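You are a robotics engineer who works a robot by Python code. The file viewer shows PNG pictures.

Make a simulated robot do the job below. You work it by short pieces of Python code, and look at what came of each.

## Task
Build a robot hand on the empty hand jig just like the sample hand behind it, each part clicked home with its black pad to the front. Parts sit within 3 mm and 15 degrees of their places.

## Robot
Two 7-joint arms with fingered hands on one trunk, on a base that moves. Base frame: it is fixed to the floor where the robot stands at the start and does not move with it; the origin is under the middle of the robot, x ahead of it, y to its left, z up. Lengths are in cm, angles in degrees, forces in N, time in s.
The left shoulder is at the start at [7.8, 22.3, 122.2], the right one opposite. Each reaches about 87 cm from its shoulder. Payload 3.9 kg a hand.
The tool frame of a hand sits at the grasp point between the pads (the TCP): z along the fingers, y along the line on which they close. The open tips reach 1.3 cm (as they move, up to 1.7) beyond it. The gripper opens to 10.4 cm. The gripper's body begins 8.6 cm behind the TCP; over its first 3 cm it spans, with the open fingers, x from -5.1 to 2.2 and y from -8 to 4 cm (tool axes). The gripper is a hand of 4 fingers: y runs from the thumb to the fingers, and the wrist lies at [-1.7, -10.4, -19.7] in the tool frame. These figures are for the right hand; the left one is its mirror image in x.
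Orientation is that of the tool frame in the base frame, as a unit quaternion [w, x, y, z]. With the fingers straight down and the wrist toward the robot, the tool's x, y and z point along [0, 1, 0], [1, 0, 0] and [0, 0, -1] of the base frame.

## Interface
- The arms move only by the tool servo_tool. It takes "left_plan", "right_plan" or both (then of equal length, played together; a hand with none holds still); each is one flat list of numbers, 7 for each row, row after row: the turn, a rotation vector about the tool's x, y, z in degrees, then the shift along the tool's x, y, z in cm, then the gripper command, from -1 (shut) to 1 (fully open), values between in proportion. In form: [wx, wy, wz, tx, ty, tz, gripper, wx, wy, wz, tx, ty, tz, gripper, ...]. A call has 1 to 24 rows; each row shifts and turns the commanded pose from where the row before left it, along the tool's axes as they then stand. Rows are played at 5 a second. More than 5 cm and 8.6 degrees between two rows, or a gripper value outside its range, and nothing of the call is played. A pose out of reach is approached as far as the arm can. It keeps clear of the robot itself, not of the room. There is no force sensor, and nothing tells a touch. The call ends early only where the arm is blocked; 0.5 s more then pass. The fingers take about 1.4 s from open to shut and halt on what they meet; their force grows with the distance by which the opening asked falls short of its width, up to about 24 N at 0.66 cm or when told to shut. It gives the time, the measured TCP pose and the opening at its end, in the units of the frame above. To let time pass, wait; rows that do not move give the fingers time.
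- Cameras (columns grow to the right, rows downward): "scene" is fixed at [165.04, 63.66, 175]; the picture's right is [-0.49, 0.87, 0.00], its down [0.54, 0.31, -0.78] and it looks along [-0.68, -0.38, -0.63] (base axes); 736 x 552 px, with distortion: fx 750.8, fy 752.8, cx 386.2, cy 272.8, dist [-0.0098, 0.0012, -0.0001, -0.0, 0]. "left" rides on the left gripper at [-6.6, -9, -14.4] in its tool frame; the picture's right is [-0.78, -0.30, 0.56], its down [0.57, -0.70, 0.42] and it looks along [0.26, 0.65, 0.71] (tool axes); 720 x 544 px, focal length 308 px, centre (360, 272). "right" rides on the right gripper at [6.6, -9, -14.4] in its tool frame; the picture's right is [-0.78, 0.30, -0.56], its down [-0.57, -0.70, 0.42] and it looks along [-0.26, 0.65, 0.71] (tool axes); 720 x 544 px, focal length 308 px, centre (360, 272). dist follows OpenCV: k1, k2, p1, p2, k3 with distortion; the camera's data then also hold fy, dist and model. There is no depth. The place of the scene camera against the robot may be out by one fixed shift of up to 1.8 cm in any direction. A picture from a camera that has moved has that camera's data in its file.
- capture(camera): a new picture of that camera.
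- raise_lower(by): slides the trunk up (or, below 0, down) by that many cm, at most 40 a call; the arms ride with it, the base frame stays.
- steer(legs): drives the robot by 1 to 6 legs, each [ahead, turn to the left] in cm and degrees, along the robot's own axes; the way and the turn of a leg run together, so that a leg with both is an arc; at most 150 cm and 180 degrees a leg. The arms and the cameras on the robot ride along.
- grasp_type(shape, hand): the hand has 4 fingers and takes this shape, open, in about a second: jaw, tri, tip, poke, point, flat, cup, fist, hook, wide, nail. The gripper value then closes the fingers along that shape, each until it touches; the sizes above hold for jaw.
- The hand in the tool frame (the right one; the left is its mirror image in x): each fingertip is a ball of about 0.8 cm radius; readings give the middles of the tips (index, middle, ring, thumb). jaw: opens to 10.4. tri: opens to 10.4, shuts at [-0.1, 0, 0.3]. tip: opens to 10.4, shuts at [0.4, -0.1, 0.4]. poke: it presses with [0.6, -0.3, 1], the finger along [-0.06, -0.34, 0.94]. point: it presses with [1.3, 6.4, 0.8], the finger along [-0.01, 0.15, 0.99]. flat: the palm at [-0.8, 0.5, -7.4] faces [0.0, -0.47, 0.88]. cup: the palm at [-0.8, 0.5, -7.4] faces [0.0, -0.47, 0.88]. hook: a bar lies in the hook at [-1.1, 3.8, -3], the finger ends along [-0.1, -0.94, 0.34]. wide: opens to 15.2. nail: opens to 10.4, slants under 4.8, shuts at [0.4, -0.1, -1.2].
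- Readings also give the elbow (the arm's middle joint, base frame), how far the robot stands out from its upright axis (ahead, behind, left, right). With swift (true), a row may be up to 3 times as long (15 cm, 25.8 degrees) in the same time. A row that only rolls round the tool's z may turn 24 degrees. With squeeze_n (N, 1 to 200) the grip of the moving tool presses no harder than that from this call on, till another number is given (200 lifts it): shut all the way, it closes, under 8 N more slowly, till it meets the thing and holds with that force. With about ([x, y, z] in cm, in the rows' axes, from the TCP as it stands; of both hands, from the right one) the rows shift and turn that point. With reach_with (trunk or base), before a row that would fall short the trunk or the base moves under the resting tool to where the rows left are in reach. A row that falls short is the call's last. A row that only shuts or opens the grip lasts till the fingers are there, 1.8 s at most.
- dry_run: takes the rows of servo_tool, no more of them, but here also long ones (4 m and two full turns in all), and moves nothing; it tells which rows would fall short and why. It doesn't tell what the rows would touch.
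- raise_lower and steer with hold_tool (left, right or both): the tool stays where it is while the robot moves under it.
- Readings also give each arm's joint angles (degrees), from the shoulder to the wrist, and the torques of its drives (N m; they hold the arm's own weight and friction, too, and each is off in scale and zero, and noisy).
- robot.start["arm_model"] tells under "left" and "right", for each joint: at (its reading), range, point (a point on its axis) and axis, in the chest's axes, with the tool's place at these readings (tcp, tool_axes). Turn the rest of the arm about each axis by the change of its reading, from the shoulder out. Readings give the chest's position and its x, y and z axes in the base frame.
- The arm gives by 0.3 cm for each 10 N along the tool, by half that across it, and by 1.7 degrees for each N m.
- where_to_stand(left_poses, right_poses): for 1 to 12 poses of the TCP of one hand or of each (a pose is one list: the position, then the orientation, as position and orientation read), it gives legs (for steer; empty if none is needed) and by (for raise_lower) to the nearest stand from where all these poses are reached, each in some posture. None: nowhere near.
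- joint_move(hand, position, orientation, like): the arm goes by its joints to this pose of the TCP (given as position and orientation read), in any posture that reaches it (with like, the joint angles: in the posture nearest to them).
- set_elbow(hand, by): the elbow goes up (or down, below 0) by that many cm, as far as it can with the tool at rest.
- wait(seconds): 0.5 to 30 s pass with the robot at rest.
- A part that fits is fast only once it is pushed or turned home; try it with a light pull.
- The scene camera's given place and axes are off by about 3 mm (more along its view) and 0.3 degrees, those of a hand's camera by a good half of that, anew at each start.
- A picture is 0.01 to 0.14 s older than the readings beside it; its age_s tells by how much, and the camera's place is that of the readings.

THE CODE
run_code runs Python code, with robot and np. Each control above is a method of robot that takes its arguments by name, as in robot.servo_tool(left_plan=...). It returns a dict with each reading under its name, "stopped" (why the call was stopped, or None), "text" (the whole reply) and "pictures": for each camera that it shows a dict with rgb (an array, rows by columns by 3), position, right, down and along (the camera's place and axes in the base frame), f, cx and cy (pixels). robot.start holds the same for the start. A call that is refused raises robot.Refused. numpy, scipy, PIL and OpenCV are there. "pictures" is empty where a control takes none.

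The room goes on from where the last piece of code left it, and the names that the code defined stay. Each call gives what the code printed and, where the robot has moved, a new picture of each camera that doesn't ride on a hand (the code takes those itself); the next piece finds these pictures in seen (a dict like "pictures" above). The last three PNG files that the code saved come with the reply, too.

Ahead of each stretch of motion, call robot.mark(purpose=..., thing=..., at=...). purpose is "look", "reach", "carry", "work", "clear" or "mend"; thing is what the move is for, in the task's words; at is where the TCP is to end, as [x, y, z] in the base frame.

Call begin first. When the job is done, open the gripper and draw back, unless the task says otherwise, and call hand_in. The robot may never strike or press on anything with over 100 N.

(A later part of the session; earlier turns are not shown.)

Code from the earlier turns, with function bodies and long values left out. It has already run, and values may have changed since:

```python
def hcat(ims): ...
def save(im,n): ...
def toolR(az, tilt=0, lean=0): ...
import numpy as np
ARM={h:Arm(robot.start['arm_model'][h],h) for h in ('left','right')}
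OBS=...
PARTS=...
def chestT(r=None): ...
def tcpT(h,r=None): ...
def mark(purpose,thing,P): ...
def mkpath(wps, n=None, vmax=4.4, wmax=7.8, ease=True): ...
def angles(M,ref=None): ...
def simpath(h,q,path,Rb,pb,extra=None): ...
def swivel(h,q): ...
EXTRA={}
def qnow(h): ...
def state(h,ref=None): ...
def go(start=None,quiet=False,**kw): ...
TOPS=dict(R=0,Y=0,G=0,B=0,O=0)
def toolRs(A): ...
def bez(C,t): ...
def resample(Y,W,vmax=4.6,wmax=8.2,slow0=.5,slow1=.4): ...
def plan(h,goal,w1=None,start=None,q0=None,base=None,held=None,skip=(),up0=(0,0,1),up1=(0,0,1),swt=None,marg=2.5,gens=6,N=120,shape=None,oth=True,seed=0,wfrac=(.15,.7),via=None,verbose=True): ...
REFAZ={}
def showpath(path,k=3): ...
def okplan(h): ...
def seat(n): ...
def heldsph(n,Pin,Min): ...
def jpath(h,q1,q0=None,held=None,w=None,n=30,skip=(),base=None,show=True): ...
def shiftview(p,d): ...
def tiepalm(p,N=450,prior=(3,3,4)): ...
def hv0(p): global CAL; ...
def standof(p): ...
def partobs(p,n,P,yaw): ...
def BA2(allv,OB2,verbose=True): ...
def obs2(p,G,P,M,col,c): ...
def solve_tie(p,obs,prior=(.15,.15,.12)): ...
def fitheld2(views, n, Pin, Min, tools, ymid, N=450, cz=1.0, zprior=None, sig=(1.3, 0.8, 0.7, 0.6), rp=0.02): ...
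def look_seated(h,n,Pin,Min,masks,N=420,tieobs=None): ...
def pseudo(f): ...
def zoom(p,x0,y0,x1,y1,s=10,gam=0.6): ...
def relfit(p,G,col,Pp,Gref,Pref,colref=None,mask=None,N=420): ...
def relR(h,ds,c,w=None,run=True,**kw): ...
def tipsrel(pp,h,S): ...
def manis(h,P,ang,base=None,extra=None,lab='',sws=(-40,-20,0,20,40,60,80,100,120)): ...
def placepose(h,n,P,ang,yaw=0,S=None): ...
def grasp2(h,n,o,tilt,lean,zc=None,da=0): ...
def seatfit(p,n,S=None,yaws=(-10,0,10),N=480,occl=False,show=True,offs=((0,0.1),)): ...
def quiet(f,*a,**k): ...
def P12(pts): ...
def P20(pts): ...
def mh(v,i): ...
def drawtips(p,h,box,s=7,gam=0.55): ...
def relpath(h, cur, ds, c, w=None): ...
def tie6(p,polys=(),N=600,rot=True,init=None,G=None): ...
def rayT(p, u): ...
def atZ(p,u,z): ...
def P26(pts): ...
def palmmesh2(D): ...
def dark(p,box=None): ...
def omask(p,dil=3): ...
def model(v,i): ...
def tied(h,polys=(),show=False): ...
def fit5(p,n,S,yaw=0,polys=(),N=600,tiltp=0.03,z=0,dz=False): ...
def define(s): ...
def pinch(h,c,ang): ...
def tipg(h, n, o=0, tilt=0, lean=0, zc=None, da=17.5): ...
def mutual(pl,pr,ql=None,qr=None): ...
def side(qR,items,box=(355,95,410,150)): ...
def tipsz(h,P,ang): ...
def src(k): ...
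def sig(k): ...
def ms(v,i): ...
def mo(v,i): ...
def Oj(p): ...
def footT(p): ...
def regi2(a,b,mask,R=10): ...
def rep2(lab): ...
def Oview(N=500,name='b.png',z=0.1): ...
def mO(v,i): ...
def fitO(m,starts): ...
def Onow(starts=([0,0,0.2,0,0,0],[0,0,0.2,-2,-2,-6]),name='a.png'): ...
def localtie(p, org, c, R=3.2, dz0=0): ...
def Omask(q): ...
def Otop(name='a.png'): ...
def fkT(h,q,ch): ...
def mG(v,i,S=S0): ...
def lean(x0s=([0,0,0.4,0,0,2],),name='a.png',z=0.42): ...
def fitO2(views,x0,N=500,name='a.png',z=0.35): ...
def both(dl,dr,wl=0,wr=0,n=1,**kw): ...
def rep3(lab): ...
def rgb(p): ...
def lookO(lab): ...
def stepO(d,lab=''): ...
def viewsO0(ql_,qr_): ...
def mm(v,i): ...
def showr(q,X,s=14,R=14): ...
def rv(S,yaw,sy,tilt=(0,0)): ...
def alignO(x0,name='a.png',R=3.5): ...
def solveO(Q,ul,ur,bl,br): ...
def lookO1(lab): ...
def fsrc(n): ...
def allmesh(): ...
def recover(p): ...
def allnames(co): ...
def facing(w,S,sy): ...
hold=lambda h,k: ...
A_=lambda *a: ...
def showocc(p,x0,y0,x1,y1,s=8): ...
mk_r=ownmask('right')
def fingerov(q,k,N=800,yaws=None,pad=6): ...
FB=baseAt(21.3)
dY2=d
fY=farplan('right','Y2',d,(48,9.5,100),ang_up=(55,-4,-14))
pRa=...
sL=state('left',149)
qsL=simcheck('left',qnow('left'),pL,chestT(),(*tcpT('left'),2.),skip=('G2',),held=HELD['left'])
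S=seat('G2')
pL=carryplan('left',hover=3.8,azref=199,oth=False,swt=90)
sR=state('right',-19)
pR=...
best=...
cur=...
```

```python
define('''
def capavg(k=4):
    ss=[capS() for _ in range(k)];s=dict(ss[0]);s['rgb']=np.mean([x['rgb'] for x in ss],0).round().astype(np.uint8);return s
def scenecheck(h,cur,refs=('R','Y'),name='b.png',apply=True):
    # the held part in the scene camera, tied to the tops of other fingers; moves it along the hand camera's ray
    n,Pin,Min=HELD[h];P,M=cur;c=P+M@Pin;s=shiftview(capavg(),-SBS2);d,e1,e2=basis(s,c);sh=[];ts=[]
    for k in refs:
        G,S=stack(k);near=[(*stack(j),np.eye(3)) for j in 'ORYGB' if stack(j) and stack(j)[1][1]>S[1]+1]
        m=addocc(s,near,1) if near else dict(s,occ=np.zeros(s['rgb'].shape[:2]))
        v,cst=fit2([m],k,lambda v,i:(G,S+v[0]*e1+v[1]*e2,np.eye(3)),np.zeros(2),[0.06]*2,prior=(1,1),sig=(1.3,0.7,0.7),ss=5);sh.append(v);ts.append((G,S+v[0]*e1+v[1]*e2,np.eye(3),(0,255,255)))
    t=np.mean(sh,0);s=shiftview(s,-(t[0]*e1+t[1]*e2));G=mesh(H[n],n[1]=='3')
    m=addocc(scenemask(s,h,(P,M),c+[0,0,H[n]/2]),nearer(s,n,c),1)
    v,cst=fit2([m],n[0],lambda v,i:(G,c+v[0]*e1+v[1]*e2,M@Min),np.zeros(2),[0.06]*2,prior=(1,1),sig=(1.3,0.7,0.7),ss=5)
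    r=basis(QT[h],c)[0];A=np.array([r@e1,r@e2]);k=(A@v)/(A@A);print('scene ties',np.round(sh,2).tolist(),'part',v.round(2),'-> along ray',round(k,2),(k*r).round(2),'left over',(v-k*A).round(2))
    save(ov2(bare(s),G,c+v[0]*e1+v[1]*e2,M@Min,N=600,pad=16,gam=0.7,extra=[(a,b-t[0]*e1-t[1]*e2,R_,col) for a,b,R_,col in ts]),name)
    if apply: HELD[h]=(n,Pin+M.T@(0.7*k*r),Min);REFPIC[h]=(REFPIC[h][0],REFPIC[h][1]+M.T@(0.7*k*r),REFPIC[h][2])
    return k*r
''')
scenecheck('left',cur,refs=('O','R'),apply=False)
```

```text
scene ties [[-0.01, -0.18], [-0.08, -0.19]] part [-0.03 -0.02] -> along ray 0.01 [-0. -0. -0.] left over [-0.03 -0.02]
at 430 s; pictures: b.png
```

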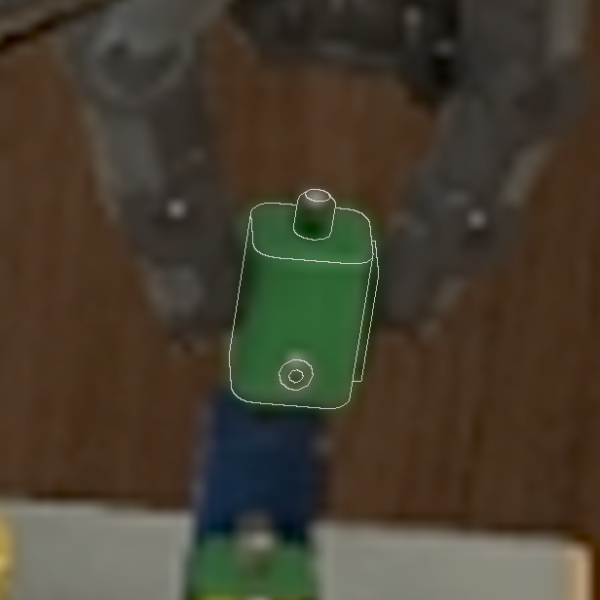

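```python
for n in ['overpath','enter','home','finishpart','letgo','locate']:
    try: print(fsrc(n))
    except Exception as e: print(n,'ERR',e)
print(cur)
```

```text
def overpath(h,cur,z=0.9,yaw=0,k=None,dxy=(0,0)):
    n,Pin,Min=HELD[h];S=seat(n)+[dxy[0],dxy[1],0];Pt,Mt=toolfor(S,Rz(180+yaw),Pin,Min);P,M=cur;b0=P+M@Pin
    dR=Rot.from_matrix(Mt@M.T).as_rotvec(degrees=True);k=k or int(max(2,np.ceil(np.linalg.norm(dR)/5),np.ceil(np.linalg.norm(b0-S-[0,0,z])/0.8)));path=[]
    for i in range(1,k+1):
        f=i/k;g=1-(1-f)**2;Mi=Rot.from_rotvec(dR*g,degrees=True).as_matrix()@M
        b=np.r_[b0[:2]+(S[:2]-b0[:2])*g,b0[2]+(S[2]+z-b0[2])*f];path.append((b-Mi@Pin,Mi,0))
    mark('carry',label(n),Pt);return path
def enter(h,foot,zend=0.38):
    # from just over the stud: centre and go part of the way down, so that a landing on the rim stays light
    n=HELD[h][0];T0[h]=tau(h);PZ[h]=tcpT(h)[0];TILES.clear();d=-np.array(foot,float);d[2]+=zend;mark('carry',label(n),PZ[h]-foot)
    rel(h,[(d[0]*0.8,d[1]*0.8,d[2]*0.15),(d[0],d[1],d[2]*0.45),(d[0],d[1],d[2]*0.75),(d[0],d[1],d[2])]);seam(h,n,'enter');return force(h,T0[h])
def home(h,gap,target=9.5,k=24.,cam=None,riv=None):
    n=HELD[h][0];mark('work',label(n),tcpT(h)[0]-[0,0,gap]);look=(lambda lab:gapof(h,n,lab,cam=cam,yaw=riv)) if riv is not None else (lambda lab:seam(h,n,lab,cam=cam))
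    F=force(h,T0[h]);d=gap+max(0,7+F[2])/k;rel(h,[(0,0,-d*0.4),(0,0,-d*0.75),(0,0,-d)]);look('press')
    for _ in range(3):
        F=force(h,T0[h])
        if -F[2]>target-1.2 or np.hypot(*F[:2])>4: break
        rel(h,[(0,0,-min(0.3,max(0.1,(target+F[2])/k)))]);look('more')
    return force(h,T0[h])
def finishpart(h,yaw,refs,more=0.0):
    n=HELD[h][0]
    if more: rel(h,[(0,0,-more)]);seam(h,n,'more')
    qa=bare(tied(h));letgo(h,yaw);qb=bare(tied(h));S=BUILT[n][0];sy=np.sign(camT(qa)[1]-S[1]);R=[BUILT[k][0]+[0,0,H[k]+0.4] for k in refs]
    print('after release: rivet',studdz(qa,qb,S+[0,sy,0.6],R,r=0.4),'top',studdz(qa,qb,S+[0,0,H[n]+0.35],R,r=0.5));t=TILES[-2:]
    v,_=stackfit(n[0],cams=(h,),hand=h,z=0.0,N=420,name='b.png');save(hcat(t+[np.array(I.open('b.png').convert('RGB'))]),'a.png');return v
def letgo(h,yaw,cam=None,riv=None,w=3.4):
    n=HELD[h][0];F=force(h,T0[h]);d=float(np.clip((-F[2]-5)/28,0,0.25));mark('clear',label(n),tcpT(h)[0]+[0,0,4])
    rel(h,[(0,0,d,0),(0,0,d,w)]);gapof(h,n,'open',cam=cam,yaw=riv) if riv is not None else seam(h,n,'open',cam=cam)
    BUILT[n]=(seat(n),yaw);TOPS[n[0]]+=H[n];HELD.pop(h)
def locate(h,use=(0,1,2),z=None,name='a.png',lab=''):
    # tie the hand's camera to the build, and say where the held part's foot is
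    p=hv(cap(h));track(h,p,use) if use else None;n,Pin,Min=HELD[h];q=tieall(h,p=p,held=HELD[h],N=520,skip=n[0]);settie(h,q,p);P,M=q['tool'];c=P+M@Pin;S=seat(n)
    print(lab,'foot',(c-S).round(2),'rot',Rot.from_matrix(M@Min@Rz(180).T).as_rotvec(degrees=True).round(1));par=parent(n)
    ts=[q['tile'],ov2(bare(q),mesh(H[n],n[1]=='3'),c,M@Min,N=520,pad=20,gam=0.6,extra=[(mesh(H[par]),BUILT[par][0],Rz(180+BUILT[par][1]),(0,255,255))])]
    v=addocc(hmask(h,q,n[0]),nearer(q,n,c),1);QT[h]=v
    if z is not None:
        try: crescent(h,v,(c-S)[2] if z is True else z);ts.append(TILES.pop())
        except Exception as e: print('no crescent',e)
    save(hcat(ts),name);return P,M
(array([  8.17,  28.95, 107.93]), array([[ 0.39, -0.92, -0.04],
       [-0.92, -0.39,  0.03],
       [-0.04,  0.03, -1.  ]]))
at 430 s; pictures: none, as the robot has not moved
```

```python
pL=overpath('left',cur,z=0.92)
go(start={'left':cur},left=pL,quiet=True)
cur=locate('left',use=(0,1),z=True)
```

```text
track G2 [[-0.4, -0.7], [0.0, -1.0]] -> [0.05 0.01 0.01] [0.6 0.2 0.4] foot moved [0.04 0.03 0.01]
tie [-0.05 -0.   -0.07] [-0.1 -0.1  0.1] sd [0.06 0.04 0.12] {'jbl': [0.3, -0.1], 'jbr': [-0.4, 0.1], 'O3': [-0.2, 0.2], 'R1': [-0.1, -0.3], 'Y1': [0.5, 0.1]} tool [  8.41  28.76 104.93]
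 foot [-0.01 -0.15  0.83] rot [-0.6 -0.2  0.3]
 foot at z 0.8279447624893379 is off [ 0.04 -0.05] | part edge [0.08 0.  ] 2.9 16 parent edge [ 0.03 -0.1 ] 3.4 20 per cm of z [0.46 0.6 ]
at 431 s; pictures: scene, a.png
```

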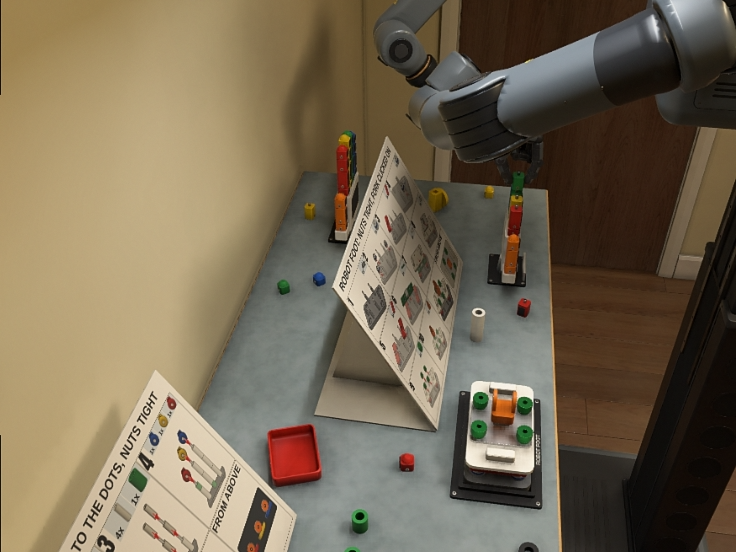

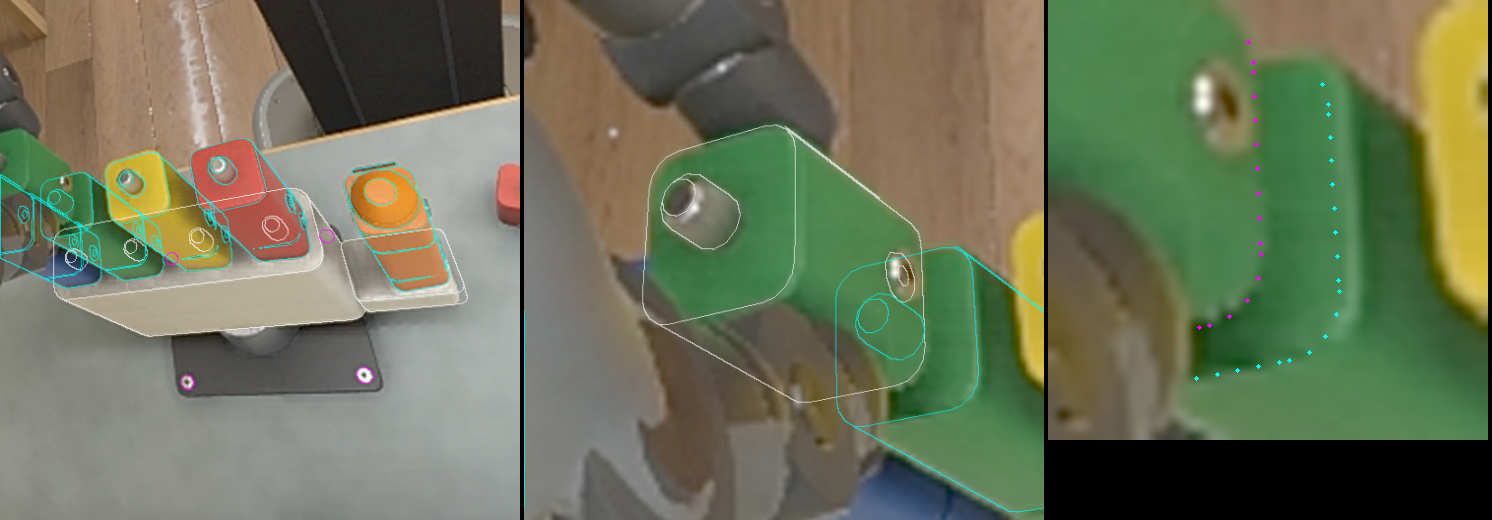

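```python
F=enter('left',(-0.01,-0.14,0.86),zend=0.38);print(F)
save(hcat(TILES),'b.png')
cur=locate('left',use=(0,1))
```

```text
enter F [ 0.2  0.2 -0. ] tcp [ 0.21  0.19 -0.48] w 1.52 [0.06, -1.56, 0.11]
[ 0.21  0.17 -0.  ]
track G2 [[-0.3, -1.3], [-0.4, -1.1]] -> [0.06 0.01 0.01] [-0.3  0.   0.8] foot moved [0.06 0.   0.01]
tie [-0.16  0.04 -0.08] [-0.1 -0.2  0.1] sd [0.06 0.04 0.11] {'jbl': [0.3, 0.0], 'jbr': [-0.3, 0.0], 'O3': [-0.3, 0.1], 'R1': [-0.0, -0.2], 'Y1': [0.3, 0.1]} tool [  8.45  28.92 104.42]
 foot [0.01 0.04 0.33] rot [ 0.4 -0.1  0.6]
at 432 s; pictures: scene, b.png, a.png
```

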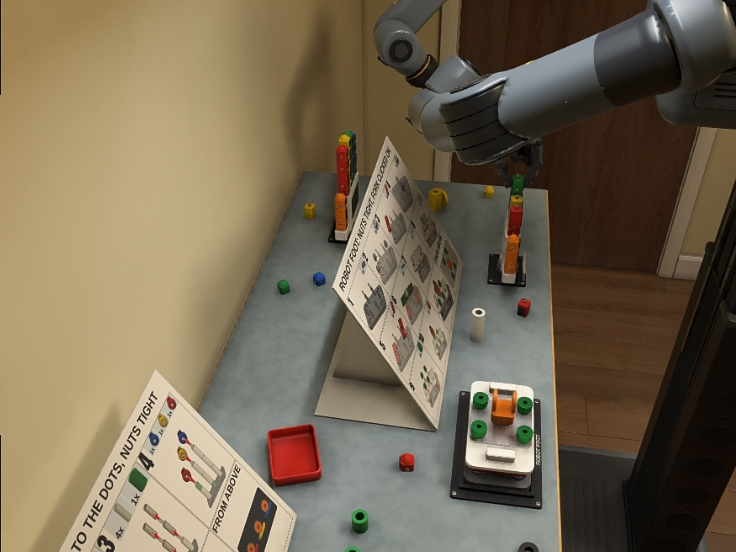

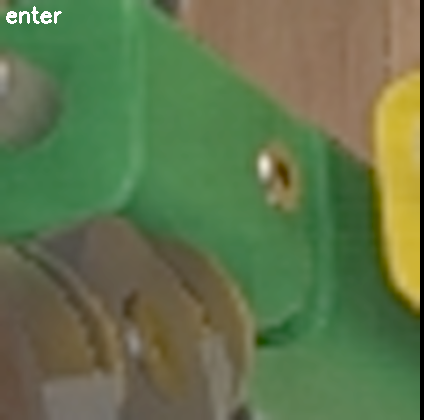

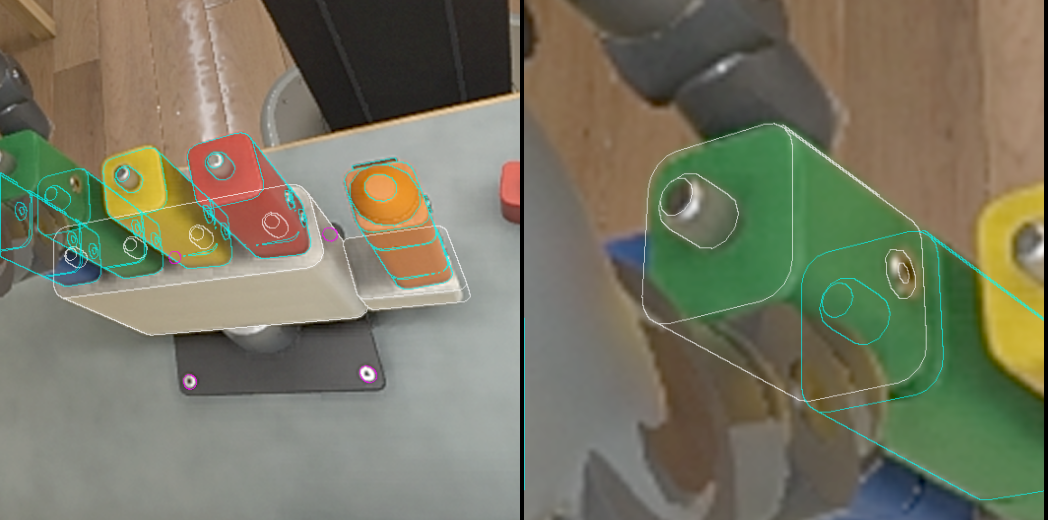

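```python
F=home('left',0.35,k=26);print(F)
save(hcat(TILES),'b.png')
cur=locate('left',use=(0,1))
```

```text
press F [ 0.6 -0.3 -4.3] tcp [-0.13  0.13 -0.86] w 1.52 [0.06, -1.56, 0.11]
more F [-0.  -1.4 -9.3] tcp [-0.14  0.1  -0.89] w 1.58 [0.06, -1.56, 0.11]
[-0.01 -1.41 -9.35]
track G2 [[-0.4, -1.7], [-1.6, -1.8]] -> [0.09 0.04 0.02] [-2.2  0.7 -0.1] foot moved [ 0.07 -0.03  0.02]
tie [ 0.01  0.02 -0.09] [-0.1 -0.2  0. ] sd [0.06 0.03 0.11] {'jbl': [0.3, 0.0], 'jbr': [-0.3, -0.0], 'O3': [-0.2, 0.1], 'R1': [-0.1, -0.3], 'Y1': [0.3, 0.1]} tool [  8.4   28.83 103.98]
 foot [-0.05 -0.01 -0.1 ] rot [ 2.2 -0.7 -0.2]
at 433 s; pictures: scene, b.png, a.png
```

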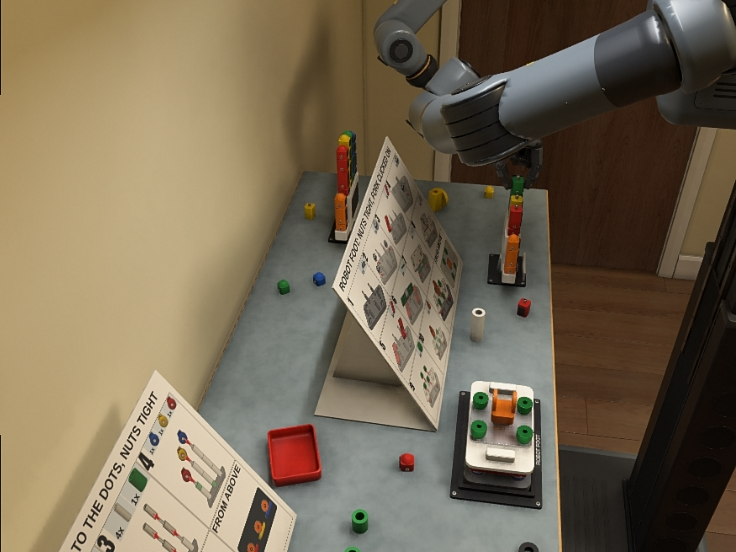

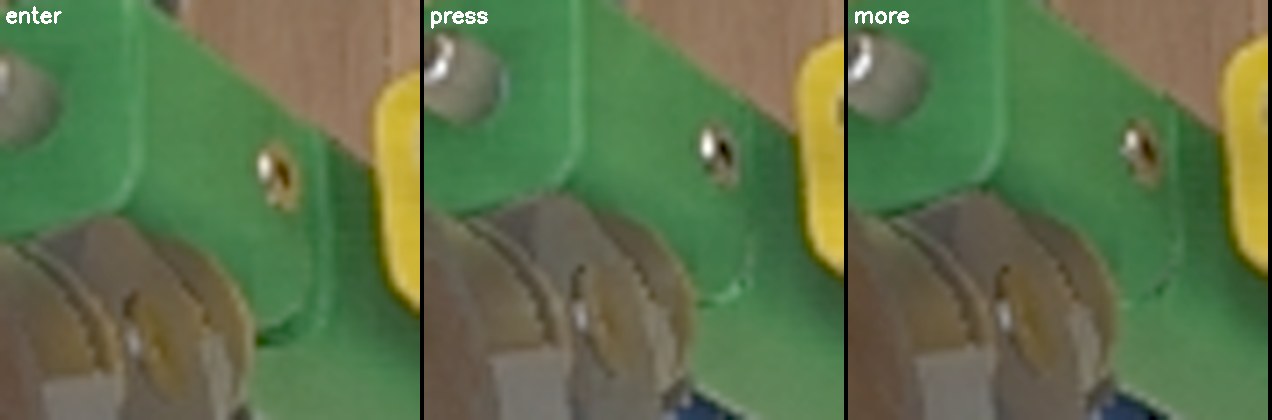

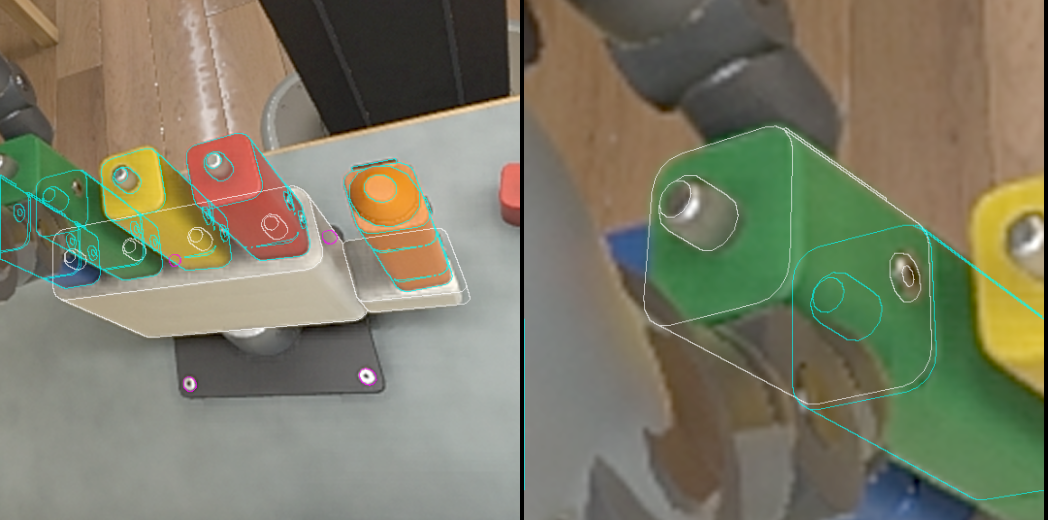

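```python
v=finishpart('left',0.0,refs=('Y1',))
print(TOPS,list(BUILT))
```

```text
open F [0.2 0.3 0.5] tcp [-0.05  0.05 -0.97] w 3.42 [0.01, -2.48, 0.23]
after release: rivet (0.0, 0.02) top (-0.01, -0.04)
finger G foot [0.05 0.06 0.01] lean [ 0.3 -0.6] yaw 3.0 top off [-0.02  0.02  0.01] cost 102
{'R': 5.4, 'Y': 5.800000000000001, 'G': 8.35, 'B': 7.17, 'O': 7.1} ['O0', 'R0', 'Y0', 'B0', 'G0', 'O1', 'O3', 'R1', 'Y1', 'G1', 'B1', 'B2', 'G2']
at 435 s; pictures: scene, b.png, a.png
```

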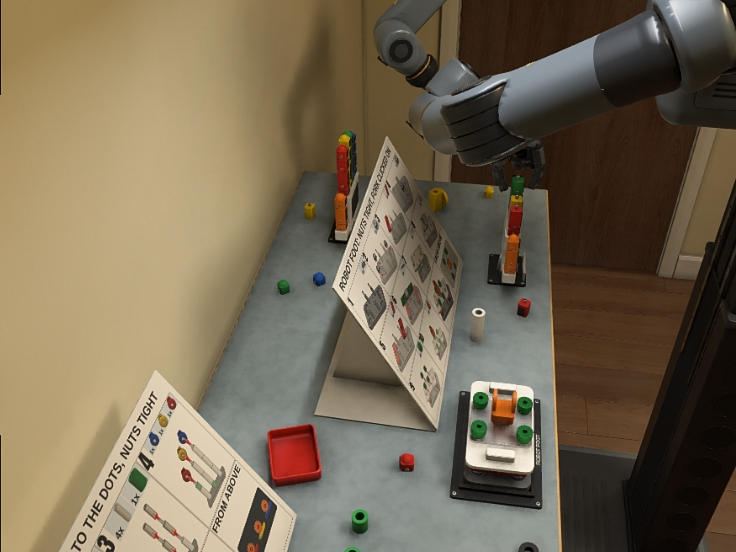

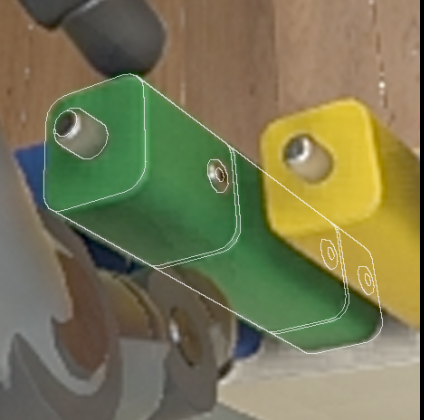

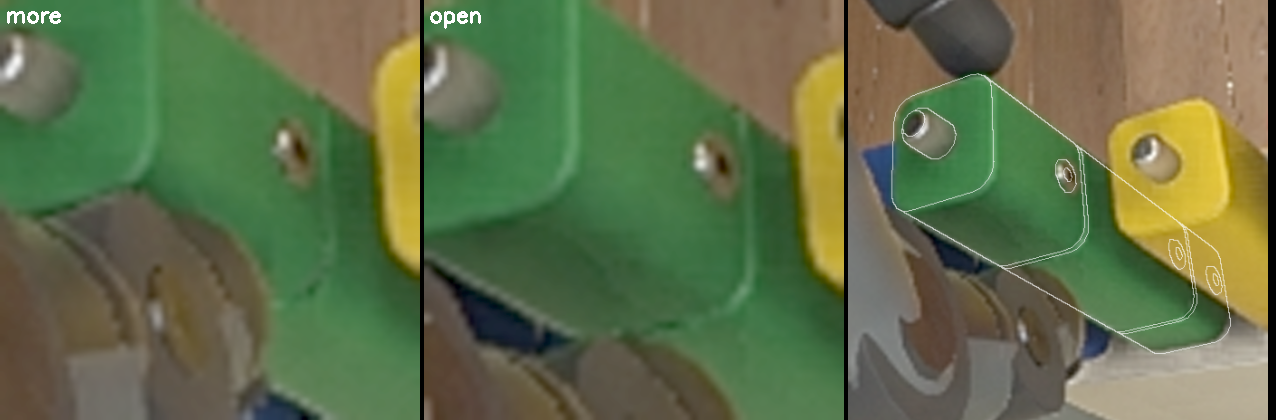

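```python
for n in ['leave','lift','farplan','chain','plan','mkpath','go','drvclear','drive','baseAt']:
    try: print(fsrc(n))
    except Exception as e: print(n,'ERR',e)
```

```text
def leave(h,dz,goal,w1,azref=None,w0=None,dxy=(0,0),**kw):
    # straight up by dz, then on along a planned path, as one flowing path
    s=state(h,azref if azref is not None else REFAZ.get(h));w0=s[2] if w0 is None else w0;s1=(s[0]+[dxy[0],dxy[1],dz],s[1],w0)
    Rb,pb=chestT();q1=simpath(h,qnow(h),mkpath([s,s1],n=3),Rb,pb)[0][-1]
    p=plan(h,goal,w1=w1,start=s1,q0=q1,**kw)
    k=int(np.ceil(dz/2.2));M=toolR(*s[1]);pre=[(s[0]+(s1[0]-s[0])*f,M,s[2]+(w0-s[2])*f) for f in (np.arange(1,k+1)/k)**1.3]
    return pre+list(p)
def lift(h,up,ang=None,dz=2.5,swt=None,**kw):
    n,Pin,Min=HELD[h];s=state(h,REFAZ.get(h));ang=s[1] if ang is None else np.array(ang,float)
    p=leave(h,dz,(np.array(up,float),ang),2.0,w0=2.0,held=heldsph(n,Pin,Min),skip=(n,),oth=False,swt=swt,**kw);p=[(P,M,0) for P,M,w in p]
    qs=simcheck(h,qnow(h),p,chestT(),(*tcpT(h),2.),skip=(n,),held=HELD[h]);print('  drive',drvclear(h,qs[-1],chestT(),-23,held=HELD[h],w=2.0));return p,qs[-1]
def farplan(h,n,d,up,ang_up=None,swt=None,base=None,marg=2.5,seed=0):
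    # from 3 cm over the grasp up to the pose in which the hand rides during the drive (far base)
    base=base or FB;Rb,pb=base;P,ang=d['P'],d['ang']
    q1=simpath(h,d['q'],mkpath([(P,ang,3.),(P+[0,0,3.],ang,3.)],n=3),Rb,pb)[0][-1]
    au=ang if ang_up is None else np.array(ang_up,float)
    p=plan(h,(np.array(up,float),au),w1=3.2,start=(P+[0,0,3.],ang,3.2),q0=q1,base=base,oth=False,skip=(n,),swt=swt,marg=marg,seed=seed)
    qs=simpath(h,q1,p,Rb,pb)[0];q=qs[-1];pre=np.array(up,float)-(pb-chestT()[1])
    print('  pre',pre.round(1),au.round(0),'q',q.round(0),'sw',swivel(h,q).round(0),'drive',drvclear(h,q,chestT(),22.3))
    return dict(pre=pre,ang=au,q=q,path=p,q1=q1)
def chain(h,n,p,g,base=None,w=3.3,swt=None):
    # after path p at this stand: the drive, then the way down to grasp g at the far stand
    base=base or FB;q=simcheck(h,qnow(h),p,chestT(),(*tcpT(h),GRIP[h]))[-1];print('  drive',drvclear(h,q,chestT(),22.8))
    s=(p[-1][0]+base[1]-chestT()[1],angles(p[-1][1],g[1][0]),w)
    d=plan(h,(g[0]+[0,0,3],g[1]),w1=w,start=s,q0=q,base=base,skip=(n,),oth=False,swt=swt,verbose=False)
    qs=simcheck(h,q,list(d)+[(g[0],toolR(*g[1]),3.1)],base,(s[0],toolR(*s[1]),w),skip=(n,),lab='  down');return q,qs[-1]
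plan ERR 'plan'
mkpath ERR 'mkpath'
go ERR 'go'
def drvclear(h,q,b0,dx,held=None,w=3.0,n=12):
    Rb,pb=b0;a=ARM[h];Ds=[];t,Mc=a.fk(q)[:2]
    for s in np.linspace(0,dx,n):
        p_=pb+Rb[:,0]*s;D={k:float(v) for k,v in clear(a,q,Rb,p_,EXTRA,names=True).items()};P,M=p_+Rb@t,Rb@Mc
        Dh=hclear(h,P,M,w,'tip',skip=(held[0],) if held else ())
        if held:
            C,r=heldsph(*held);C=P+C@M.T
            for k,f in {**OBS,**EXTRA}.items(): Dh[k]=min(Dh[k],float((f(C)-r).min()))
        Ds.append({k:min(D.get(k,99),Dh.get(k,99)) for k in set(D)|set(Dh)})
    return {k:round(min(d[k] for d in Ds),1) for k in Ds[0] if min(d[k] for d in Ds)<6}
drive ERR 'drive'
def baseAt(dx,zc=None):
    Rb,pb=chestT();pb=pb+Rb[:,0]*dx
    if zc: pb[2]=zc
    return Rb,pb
at 435 s; pictures: none, as the robot has not moved
```

```python
for n in ['tsearch','tipg','placeopts','simcheck','rowclr','mutual','pad2','hold','dry2','showpath','A_','carryplan']:
    try: print(fsrc(n))
    except Exception as e: print(n,'ERR',e)
```

```text
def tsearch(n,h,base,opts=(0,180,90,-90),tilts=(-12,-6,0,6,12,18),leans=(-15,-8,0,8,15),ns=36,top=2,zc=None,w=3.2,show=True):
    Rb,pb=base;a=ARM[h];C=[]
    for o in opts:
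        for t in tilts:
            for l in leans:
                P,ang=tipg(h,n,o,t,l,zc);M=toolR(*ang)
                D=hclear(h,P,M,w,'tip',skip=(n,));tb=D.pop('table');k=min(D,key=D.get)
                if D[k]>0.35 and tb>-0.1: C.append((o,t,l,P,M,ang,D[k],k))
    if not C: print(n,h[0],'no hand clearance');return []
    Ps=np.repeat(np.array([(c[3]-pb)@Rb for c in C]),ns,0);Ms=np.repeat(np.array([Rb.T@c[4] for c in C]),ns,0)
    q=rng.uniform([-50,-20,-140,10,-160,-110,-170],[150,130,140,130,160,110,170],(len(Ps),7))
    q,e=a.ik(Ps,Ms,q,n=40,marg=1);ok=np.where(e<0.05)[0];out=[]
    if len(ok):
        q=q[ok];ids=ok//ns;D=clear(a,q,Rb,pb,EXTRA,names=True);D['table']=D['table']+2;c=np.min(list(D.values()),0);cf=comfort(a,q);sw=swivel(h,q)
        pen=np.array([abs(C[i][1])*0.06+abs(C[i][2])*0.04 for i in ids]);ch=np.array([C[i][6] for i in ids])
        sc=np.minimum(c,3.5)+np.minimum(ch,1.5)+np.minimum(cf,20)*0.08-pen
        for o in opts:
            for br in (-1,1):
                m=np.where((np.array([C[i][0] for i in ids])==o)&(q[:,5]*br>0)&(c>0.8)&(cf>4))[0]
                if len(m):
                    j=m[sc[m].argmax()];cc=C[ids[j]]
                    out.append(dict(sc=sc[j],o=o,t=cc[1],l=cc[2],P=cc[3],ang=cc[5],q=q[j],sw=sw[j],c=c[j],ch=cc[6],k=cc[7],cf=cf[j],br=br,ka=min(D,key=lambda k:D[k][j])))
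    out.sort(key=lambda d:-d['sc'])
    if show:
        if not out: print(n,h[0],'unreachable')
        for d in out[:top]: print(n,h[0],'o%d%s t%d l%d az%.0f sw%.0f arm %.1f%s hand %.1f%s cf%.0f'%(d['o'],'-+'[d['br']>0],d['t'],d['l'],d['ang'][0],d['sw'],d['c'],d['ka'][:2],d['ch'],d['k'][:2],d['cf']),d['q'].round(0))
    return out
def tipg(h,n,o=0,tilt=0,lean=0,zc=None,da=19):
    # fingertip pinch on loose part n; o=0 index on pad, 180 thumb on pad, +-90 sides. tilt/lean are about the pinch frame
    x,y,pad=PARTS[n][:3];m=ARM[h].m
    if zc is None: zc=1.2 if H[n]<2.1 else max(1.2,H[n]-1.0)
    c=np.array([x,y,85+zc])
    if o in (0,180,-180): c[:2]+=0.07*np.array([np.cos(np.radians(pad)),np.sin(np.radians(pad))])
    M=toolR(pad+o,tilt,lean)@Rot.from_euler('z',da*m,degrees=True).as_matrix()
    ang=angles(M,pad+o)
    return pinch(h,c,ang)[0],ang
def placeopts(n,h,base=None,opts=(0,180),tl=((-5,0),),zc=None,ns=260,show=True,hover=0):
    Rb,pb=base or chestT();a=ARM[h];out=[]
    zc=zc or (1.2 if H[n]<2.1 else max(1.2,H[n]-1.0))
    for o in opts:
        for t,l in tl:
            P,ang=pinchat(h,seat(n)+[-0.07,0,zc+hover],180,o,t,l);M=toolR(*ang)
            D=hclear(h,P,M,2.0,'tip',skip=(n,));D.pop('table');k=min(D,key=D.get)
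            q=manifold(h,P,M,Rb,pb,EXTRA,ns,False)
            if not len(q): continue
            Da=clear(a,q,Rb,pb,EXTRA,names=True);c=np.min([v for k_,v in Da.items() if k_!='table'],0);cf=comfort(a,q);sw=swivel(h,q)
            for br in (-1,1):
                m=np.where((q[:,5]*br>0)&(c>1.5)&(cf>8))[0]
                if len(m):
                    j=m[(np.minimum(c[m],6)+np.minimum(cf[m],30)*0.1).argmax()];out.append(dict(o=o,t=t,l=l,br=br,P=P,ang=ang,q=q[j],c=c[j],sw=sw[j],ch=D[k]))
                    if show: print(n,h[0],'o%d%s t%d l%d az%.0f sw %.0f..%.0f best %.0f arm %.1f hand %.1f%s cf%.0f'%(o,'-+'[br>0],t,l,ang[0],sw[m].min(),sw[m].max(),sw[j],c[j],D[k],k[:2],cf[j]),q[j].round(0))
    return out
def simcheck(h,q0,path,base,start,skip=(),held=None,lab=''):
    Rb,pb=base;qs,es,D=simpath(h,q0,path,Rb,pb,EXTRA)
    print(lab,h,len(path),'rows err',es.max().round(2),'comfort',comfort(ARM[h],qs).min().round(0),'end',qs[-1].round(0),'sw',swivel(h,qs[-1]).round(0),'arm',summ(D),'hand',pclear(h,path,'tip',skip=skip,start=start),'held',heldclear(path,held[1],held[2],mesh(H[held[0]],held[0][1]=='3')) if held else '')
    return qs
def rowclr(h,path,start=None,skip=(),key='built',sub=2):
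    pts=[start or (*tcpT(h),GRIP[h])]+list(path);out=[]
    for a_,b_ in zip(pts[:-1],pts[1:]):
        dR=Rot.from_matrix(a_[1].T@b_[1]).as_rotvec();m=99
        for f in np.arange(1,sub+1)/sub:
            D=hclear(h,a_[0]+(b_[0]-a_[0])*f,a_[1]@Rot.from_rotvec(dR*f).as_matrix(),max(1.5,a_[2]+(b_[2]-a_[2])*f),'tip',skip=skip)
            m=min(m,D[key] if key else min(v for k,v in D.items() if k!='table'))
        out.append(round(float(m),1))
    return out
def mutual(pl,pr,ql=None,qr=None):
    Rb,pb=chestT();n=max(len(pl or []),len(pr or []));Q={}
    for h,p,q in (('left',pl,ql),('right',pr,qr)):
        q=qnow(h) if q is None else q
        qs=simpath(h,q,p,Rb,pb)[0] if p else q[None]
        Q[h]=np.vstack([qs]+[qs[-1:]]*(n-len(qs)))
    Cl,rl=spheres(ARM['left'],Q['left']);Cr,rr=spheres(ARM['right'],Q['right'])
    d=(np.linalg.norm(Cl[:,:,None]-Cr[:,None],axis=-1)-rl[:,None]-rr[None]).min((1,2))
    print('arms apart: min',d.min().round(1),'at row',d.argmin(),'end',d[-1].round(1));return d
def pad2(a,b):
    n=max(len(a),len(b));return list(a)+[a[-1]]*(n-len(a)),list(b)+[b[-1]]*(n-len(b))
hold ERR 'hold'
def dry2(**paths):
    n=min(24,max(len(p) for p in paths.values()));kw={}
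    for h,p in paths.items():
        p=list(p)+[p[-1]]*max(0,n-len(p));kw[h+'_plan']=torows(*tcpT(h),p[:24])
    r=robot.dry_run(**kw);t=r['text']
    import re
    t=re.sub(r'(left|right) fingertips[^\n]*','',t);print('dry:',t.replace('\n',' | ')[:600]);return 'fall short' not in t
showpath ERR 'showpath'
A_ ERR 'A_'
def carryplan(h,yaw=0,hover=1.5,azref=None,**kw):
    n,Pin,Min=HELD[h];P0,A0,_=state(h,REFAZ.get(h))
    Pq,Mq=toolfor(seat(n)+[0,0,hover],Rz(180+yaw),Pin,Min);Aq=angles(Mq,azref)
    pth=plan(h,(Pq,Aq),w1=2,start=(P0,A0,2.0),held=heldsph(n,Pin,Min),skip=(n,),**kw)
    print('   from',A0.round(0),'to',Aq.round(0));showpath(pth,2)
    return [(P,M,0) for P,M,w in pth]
at 435 s; pictures: none, as the robot has not moved
```

```python
for n in ['down2','check2','shut2','see','refit','scenecheck']:
    try: print(fsrc(n))
    except Exception as e: print(n,'ERR',e)
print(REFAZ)
def sh(o,d=0):
    if isinstance(o,dict): return {k:sh(v) for k,v in o.items()}
    if isinstance(o,(list,tuple)): return [sh(v) for v in o][:6]
    if isinstance(o,np.ndarray): return o.round(1).tolist() if o.size<10 else o.shape
    if isinstance(o,float): return round(o,2)
    return o
print(sh(dY2));print(str(sh(fY))[:1500])
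```

```text
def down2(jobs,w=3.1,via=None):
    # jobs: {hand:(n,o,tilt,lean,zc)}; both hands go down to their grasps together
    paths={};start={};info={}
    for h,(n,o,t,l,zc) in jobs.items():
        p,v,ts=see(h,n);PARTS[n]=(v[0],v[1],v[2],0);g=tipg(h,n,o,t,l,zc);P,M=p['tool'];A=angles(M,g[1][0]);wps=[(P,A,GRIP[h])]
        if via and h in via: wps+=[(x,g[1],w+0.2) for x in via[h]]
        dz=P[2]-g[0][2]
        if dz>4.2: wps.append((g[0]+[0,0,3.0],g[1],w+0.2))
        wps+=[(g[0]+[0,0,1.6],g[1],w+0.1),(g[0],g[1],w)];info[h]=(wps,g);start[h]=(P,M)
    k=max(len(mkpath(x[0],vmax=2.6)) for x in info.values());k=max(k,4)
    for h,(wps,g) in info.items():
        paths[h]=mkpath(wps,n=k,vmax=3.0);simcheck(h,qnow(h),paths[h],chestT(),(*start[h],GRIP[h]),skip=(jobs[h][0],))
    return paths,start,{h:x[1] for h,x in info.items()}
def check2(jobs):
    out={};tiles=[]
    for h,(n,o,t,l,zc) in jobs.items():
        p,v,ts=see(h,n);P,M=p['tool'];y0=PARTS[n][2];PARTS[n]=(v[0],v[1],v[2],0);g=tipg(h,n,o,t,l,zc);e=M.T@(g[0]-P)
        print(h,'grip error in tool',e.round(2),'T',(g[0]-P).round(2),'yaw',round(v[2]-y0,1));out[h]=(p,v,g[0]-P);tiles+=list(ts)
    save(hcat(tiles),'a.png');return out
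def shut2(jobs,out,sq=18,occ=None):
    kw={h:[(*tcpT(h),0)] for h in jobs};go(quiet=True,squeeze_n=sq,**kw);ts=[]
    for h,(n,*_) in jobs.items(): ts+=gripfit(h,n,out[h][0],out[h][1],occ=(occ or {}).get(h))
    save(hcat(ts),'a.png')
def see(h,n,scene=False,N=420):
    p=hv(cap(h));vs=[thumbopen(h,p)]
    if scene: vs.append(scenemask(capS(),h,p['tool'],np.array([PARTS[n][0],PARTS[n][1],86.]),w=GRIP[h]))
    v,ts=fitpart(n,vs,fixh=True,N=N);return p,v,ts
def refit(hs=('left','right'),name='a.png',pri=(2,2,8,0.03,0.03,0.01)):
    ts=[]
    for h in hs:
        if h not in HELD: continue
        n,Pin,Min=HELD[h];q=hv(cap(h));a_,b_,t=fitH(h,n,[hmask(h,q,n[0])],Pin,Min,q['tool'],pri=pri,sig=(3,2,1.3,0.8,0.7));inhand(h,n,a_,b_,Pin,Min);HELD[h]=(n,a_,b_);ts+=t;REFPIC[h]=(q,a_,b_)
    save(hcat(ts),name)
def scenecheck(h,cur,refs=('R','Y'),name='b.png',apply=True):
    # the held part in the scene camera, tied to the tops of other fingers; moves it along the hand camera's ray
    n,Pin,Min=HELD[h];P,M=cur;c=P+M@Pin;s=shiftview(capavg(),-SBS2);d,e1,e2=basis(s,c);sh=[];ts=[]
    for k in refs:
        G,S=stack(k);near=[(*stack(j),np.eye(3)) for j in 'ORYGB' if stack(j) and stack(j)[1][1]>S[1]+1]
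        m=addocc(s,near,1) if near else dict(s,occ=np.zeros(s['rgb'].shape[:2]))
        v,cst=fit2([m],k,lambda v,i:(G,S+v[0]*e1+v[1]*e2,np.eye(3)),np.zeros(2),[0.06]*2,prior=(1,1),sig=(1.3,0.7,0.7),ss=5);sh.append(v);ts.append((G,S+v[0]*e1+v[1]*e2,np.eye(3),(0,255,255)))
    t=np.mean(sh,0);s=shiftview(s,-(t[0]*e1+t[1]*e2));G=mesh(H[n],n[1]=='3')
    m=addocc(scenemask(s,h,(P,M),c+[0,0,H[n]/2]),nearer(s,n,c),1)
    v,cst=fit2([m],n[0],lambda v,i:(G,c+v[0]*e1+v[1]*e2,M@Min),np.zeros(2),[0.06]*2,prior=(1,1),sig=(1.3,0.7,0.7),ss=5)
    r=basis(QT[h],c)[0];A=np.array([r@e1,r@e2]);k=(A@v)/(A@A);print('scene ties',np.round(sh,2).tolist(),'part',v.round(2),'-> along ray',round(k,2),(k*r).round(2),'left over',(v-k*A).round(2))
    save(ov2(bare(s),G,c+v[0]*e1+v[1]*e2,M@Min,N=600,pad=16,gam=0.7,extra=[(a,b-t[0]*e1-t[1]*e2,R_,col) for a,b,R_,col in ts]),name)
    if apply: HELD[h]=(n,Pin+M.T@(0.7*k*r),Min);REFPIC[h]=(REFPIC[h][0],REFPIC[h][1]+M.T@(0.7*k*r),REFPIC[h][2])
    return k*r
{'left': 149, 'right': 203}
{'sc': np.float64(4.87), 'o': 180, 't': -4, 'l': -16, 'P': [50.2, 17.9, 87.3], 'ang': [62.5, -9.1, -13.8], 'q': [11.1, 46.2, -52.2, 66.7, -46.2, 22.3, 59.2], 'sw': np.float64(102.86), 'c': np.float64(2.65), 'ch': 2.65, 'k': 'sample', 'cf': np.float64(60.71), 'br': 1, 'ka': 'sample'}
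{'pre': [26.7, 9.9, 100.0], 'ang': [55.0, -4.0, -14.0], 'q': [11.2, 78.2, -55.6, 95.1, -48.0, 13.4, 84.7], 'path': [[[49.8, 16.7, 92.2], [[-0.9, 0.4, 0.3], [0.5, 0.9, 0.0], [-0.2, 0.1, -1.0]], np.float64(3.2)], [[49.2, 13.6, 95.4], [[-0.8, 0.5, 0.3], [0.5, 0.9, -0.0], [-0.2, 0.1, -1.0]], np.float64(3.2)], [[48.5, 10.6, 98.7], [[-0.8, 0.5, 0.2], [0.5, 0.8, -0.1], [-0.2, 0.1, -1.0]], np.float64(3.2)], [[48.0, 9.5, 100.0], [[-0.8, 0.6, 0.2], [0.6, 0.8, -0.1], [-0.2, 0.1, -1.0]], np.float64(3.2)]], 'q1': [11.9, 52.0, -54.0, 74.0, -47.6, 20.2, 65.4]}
at 435 s; pictures: none, as the robot has not moved
```

```python
print(state('left',203),state('right',-150),qnow('left').round(0),qnow('right').round(0))
print(chestT()[1],FB[1],baseAt(21.3)[1])
print({k:np.round(v,2).tolist() for k,v in PARTS.items() if k not in BUILT})
print(list(OBS),list(EXTRA))
FB=baseAt(21.3)
oB=tsearch('B3','left',FB,opts=(0,180),tilts=(-8,-4,0,4,8,12),leans=(-18,-13,-8,0,8,13),top=4)
oG=tsearch('G3','left',FB,opts=(0,180),tilts=(-8,-4,0,4,8,12),leans=(-18,-13,-8,0,8,13),top=4)
oG=tsearch('G3','right',FB,opts=(0,180),tilts=(-8,-4,0,4,8,12),leans=(-18,-13,-8,0,8,13),top=4)
```

```text
<lambda> (h, k)
<lambda> (*a)
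(array([  8.39,  28.84, 104.02]), array([200.41,  -4.69,  -0.56]), 3.4) (array([ 21.06,   9.72, 103.08]), array([-149.68,   -3.71,  -11.61]), np.float64(3.3)) [ 62.  16. -90.  75. -68.  68.  80.] [  71.   59. -108.   74.  -73.   89.  -12.]
[-19.91  41.28 146.02] [  1.43  41.02 145.93] [  1.38  40.88 146.02]
{'P': [48.28, 58.58, 0.0, 91.5], 'R2': [5.28, 42.34, 66.44, 87.0], 'Y2': [49.93, 18.04, 262.0, 87.2], 'R3': [21.73, 78.37, 7.84, 86.2], 'Y3': [12.83, 4.39, -89.97, 86.2], 'G3': [49.41, 42.47, -50.0, 86.2], 'B3': [43.3, 39.13, -46.5, 86.2]}
['table', 'wall', 'card', 'strut', 'card2', 'sample', 'foot', 'tubes', 'rods'] ['built']
B3 l o0+ t8 l-8 az-28 sw132 arm 2.8st hand 1.4lo cf19 [  75.   16. -125.   75. -145.   25.  -80.]
B3 l o180- t8 l0 az152 sw113 arm 1.5wa hand 1.5wa cf22 [  64.   -1. -110.   49.  107.  -71. -148.]
B3 l o180+ t8 l-13 az153 sw77 arm 1.4sa hand 1.4sa cf18 [  50.   -5.  -79.   26. -118.   83.   23.]
B3 l o0- t0 l-8 az-27 sw123 arm 0.9ca hand 1.5st cf8 [  70.   21. -139.   81.  -17.  -31.  151.]
G3 l o0- t-8 l0 az-31 sw115 arm 1.6wa hand 1.6wa cf20 [  60.   29. -127.   73.  -34.  -31.  146.]
G3 l o0+ t4 l8 az-31 sw161 arm 1.4wa hand 1.4wa cf5 [  84.    2. -142.   73. -157.   34.  -55.]
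G3 r o0+ t0 l8 az-69 sw107 arm 4.6wa hand 2.5lo cf18 [  62.   -5. -108.   38. -125.   72.  -32.]
G3 r o180- t12 l-8 az111 sw83 arm 2.2wa hand 2.3sa cf45 [ 49.  22. -88.  70.  80. -34. -64.]
G3 r o0- t8 l0 az-69 sw117 arm 1.5wa hand 1.5wa cf15 [  68.   -5. -125.   55.   77.  -68.  157.]
G3 r o180+ t8 l-8 az111 sw116 arm 1.4wa hand 1.5wa cf18 [  65.   16. -129.   53.    2.   23.   46.]
at 435 s; pictures: none, as the robot has not moved
```

```python
REFAZ['left']=200;REFAZ['right']=-150
oB=tsearch('B3','left',FB,opts=(0,),tilts=(0,4,6,8),leans=(-15,-13,-10,-8),top=4,ns=60)
dB3=dict(oB[0]);dB3['ang']=dB3['ang']+[360,0,0];print(dB3['P'].round(1),dB3['ang'].round(1))
for up in [(42,39,116),(42,38,114.5),(43,36,115)]:
    fB=farplan('left','B3',dB3,up,ang_up=(dB3['ang'][0],0,-6))
```

```text
B3 l o0+ t4 l-13 az-27 sw98 arm 3.6st hand 1.0lo cf21 [  52.   31.  -96.   76. -143.   25. -115.]
B3 l o0- t4 l-13 az-27 sw130 arm 3.5ca hand 1.0lo cf5 [  73.   19. -142.   78.  -21.  -21.  162.]
[43.7 39.4 86.4] [332.8   8.1 -11. ]
plan left 8 rows cost 10.0 {'err': 0.02, 'arm': 2.4, 'hand': 2.48, 'handmin': 3.49, 'comfort': 18.0, 'sw': 97.0, 'len': 27.0} [  75.   57.  -83.  126. -134.   57. -105.]
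  pre [ 20.7  39.4 116. ] [333.   0.  -6.] q [  75.   57.  -83.  126. -134.   57. -105.] sw 97.0 drive {'card': 2.8}
plan left 8 rows cost 9.4 {'err': 0.01, 'arm': 2.4, 'hand': 2.41, 'handmin': 3.34, 'comfort': 20.0, 'sw': 96.0, 'len': 26.0} [  74.   54.  -84.  124. -136.   57. -104.]
  pre [ 20.7  38.4 114.5] [333.   0.  -6.] q [  74.   54.  -84.  124. -136.   57. -104.] sw 96.0 drive {'card': 1.4}
plan left 8 rows cost 9.6 {'err': 0.01, 'arm': 2.5, 'hand': 2.43, 'handmin': 3.46, 'comfort': 22.0, 'sw': 96.0, 'len': 27.0} [  75.   50.  -83.  121. -135.   58. -104.]
  pre [ 21.7  36.4 115. ] [333.   0.  -6.] q [  75.   50.  -83.  121. -135.   58. -104.] sw 96.0 drive {'card': 1.9}
at 435 s; pictures: none, as the robot has not moved
```

```python
fB=farplan('left','B3',dB3,(42,38.5,116),ang_up=(dB3['ang'][0],0,-6))
pL=leave('left',3.2,(fB['pre'],fB['ang']),3.3,oth=False,swt=97)
showpath(pL,2);print(rowclr('left',pL))
qL=chain('left','B3',pL,(dB3['P'],dB3['ang']),swt=98)
gY=(dY2['P'],np.array(dY2['ang'])-[360,0,0])
pR=plan('right',(np.array([26.7,9.9,100.]),np.array([-305.,-4,-14])),w1=3.3,start=state('right',-150),oth=False,swt=100)
showpath(pR,2)
qR=chain('right','Y2',pR,gY,swt=102)
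a_,b_=pad2(pL,pR);mutual(a_,b_)
```

```text
plan left 8 rows cost 10.0 {'err': 0.02, 'arm': 2.4, 'hand': 2.48, 'handmin': 3.49, 'comfort': 18.0, 'sw': 97.0, 'len': 27.0} [  75.   56.  -83.  126. -134.   57. -105.]
  pre [ 20.7  38.9 116. ] [333.   0.  -6.] q [  75.   56.  -83.  126. -134.   57. -105.] sw 97.0 drive {'card': 2.8}
plan left 18 rows cost 53.6 {'err': 0.05, 'arm': 5.4, 'hand': 1.45, 'handmin': 1.84, 'comfort': 0.0, 'sw': 149.0, 'len': 24.0} [ 128.   34. -147.  133.    1.  -33.  158.]
(8,29,107|-160,-5,-1) > (10,28,109|-149,-4,-2) > (12,28,111|-133,-3,-4) > (14,29,113|-117,-2,-6) > (16,31,115|-101,-2,-7) > (18,33,117|-84,-1,-7) > (19,35,118|-68,-0,-7) > (20,37,118|-52,0,-6) > (21,39,118|-36,0,-6) > (21,39,116|-27,0,-6)
[0.3, 0.9, 1.9, 2.5, 3.4, 4.6, 5.9, 7.2, 8.5, 9.8, 11.2, 12.5, 13.7, 14.8, 15.9, 16.7, 17.4, 17.7, 17.3, 16.5]
 left 20 rows err 2.02 comfort 0.0 end [ 125.   36. -145.  133.    3.  -35.  153.] sw 145.0 arm {'built': 3.3} hand {'built': 0.28} held 
  drive {'card': 2.9}
  down left 9 rows err 0.01 comfort 2.0 end [  69.   23. -135.   79.  -15.  -22.  148.] sw 121.0 arm {'table': 3.7, 'wall': 2.8, 'card': 2.2, 'strut': 3.6} hand {'table': 0.15, 'loose': 1.01} held 
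plan right 21 rows cost 29.4 {'err': 0.01, 'arm': 10.8, 'hand': 7.61, 'handmin': 8.7, 'comfort': 25.0, 'sw': 109.0, 'len': 7.0} [ 22.  82. -73. 102. -10.   4.  52.]
(22,10,103|-154,-4,-11) > (23,10,102|-168,-4,-11) > (25,10,101|176,-3,-11) > (26,10,101|160,-2,-11) > (26,10,100|144,-2,-11) > (27,10,100|128,-2,-11) > (27,10,100|112,-1,-12) > (27,10,100|96,-2,-12) > (27,10,100|80,-2,-13) > (27,10,100|64,-3,-14) > (27,10,100|55,-4,-14)
 right 21 rows err 0.01 comfort 25.0 end [ 22.  82. -73. 102. -10.   4.  52.] sw 109.0 arm {} hand {} held 
  drive {'sample': 2.5, 'wall': 2.9}
  down right 6 rows err 0.01 comfort 45.0 end [ 19.  52. -71.  73. -11.  14.  37.] sw 89.0 arm {'table': 3.4, 'wall': 2.7, 'sample': 2.6} hand {'table': 0.78} held 
arms apart: min 13.4 at row 0 end 25.6
at 435 s; pictures: none, as the robot has not moved
```

```python
Rb,pb=chestT();a=ARM['left']
s=state('left',200);s1=(s[0]+[0,0,3.2],s[1],3.4)
q1=simpath('left',qnow('left'),mkpath([s,s1],n=3),Rb,pb)[0][-1]
for f in np.linspace(0,1,9):
    q=q1+(fB['q']-q1)*f;t,Mc=a.fk(q)[:2];print((pb+Rb@t).round(1),angles(Rb@Mc,270).round(0),q.round(0),swivel('left',q).round(0))
for seed in range(3):
    p=leave('left',3.2,(fB['pre'],fB['ang']),3.3,oth=False,swt=97,seed=seed+1,gens=10,N=160)
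```

```text
[  8.4  28.8 107.2] [200.  -5.  -1.] [ 65.  19. -88.  80. -67.  69.  83.] 79.0
[ 11.7  29.7 106.8] [177.   7.  15.] [ 66.  23. -88.  86. -75.  68.  60.] 82.0
[ 14.4  30.2 107.4] [147.  25.  22.] [ 67.  28. -87.  91. -84.  66.  36.] 84.0
[ 16.3  30.6 108.7] [116.  41.  17.] [ 69.  33. -86.  97. -92.  65.  13.] 87.0
[ 17.4  31.3 110.3] [449.  49.   4.] [  70.   38.  -86.  103. -100.   63.  -11.] 89.0
[ 17.9  32.5 111.8] [422.  46. -11.] [  71.   42.  -85.  109. -109.   62.  -34.] 91.0
[ 18.4  34.3 113.1] [392.  33. -20.] [  73.   47.  -84.  114. -117.   60.  -58.] 93.0
[ 19.2  36.5 114.4] [360.  15. -19.] [  74.   52.  -84.  120. -126.   59.  -81.] 95.0
[ 20.7  38.9 116. ] [333.  -0.  -6.] [  75.   56.  -83.  126. -134.   57. -105.] 97.0
plan left 18 rows cost 53.0 {'err': 0.04, 'arm': 5.7, 'hand': 1.44, 'handmin': 1.85, 'comfort': 0.0, 'sw': 148.0, 'len': 23.0} [ 127.   34. -147.  133.    1.  -33.  158.]
plan left 18 rows cost 52.7 {'err': 0.02, 'arm': 5.3, 'hand': 1.37, 'handmin': 1.74, 'comfort': 0.0, 'sw': 148.0, 'len': 24.0} [ 128.   34. -147.  133.    1.  -33.  158.]
plan left 18 rows cost 52.8 {'err': 3.63, 'arm': 5.8, 'hand': 1.48, 'handmin': 1.91, 'comfort': 0.0, 'sw': 149.0, 'len': 23.0} [ 128.   34. -147.  133.    0.  -33.  159.]
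at 435 s; pictures: none, as the robot has not moved
```

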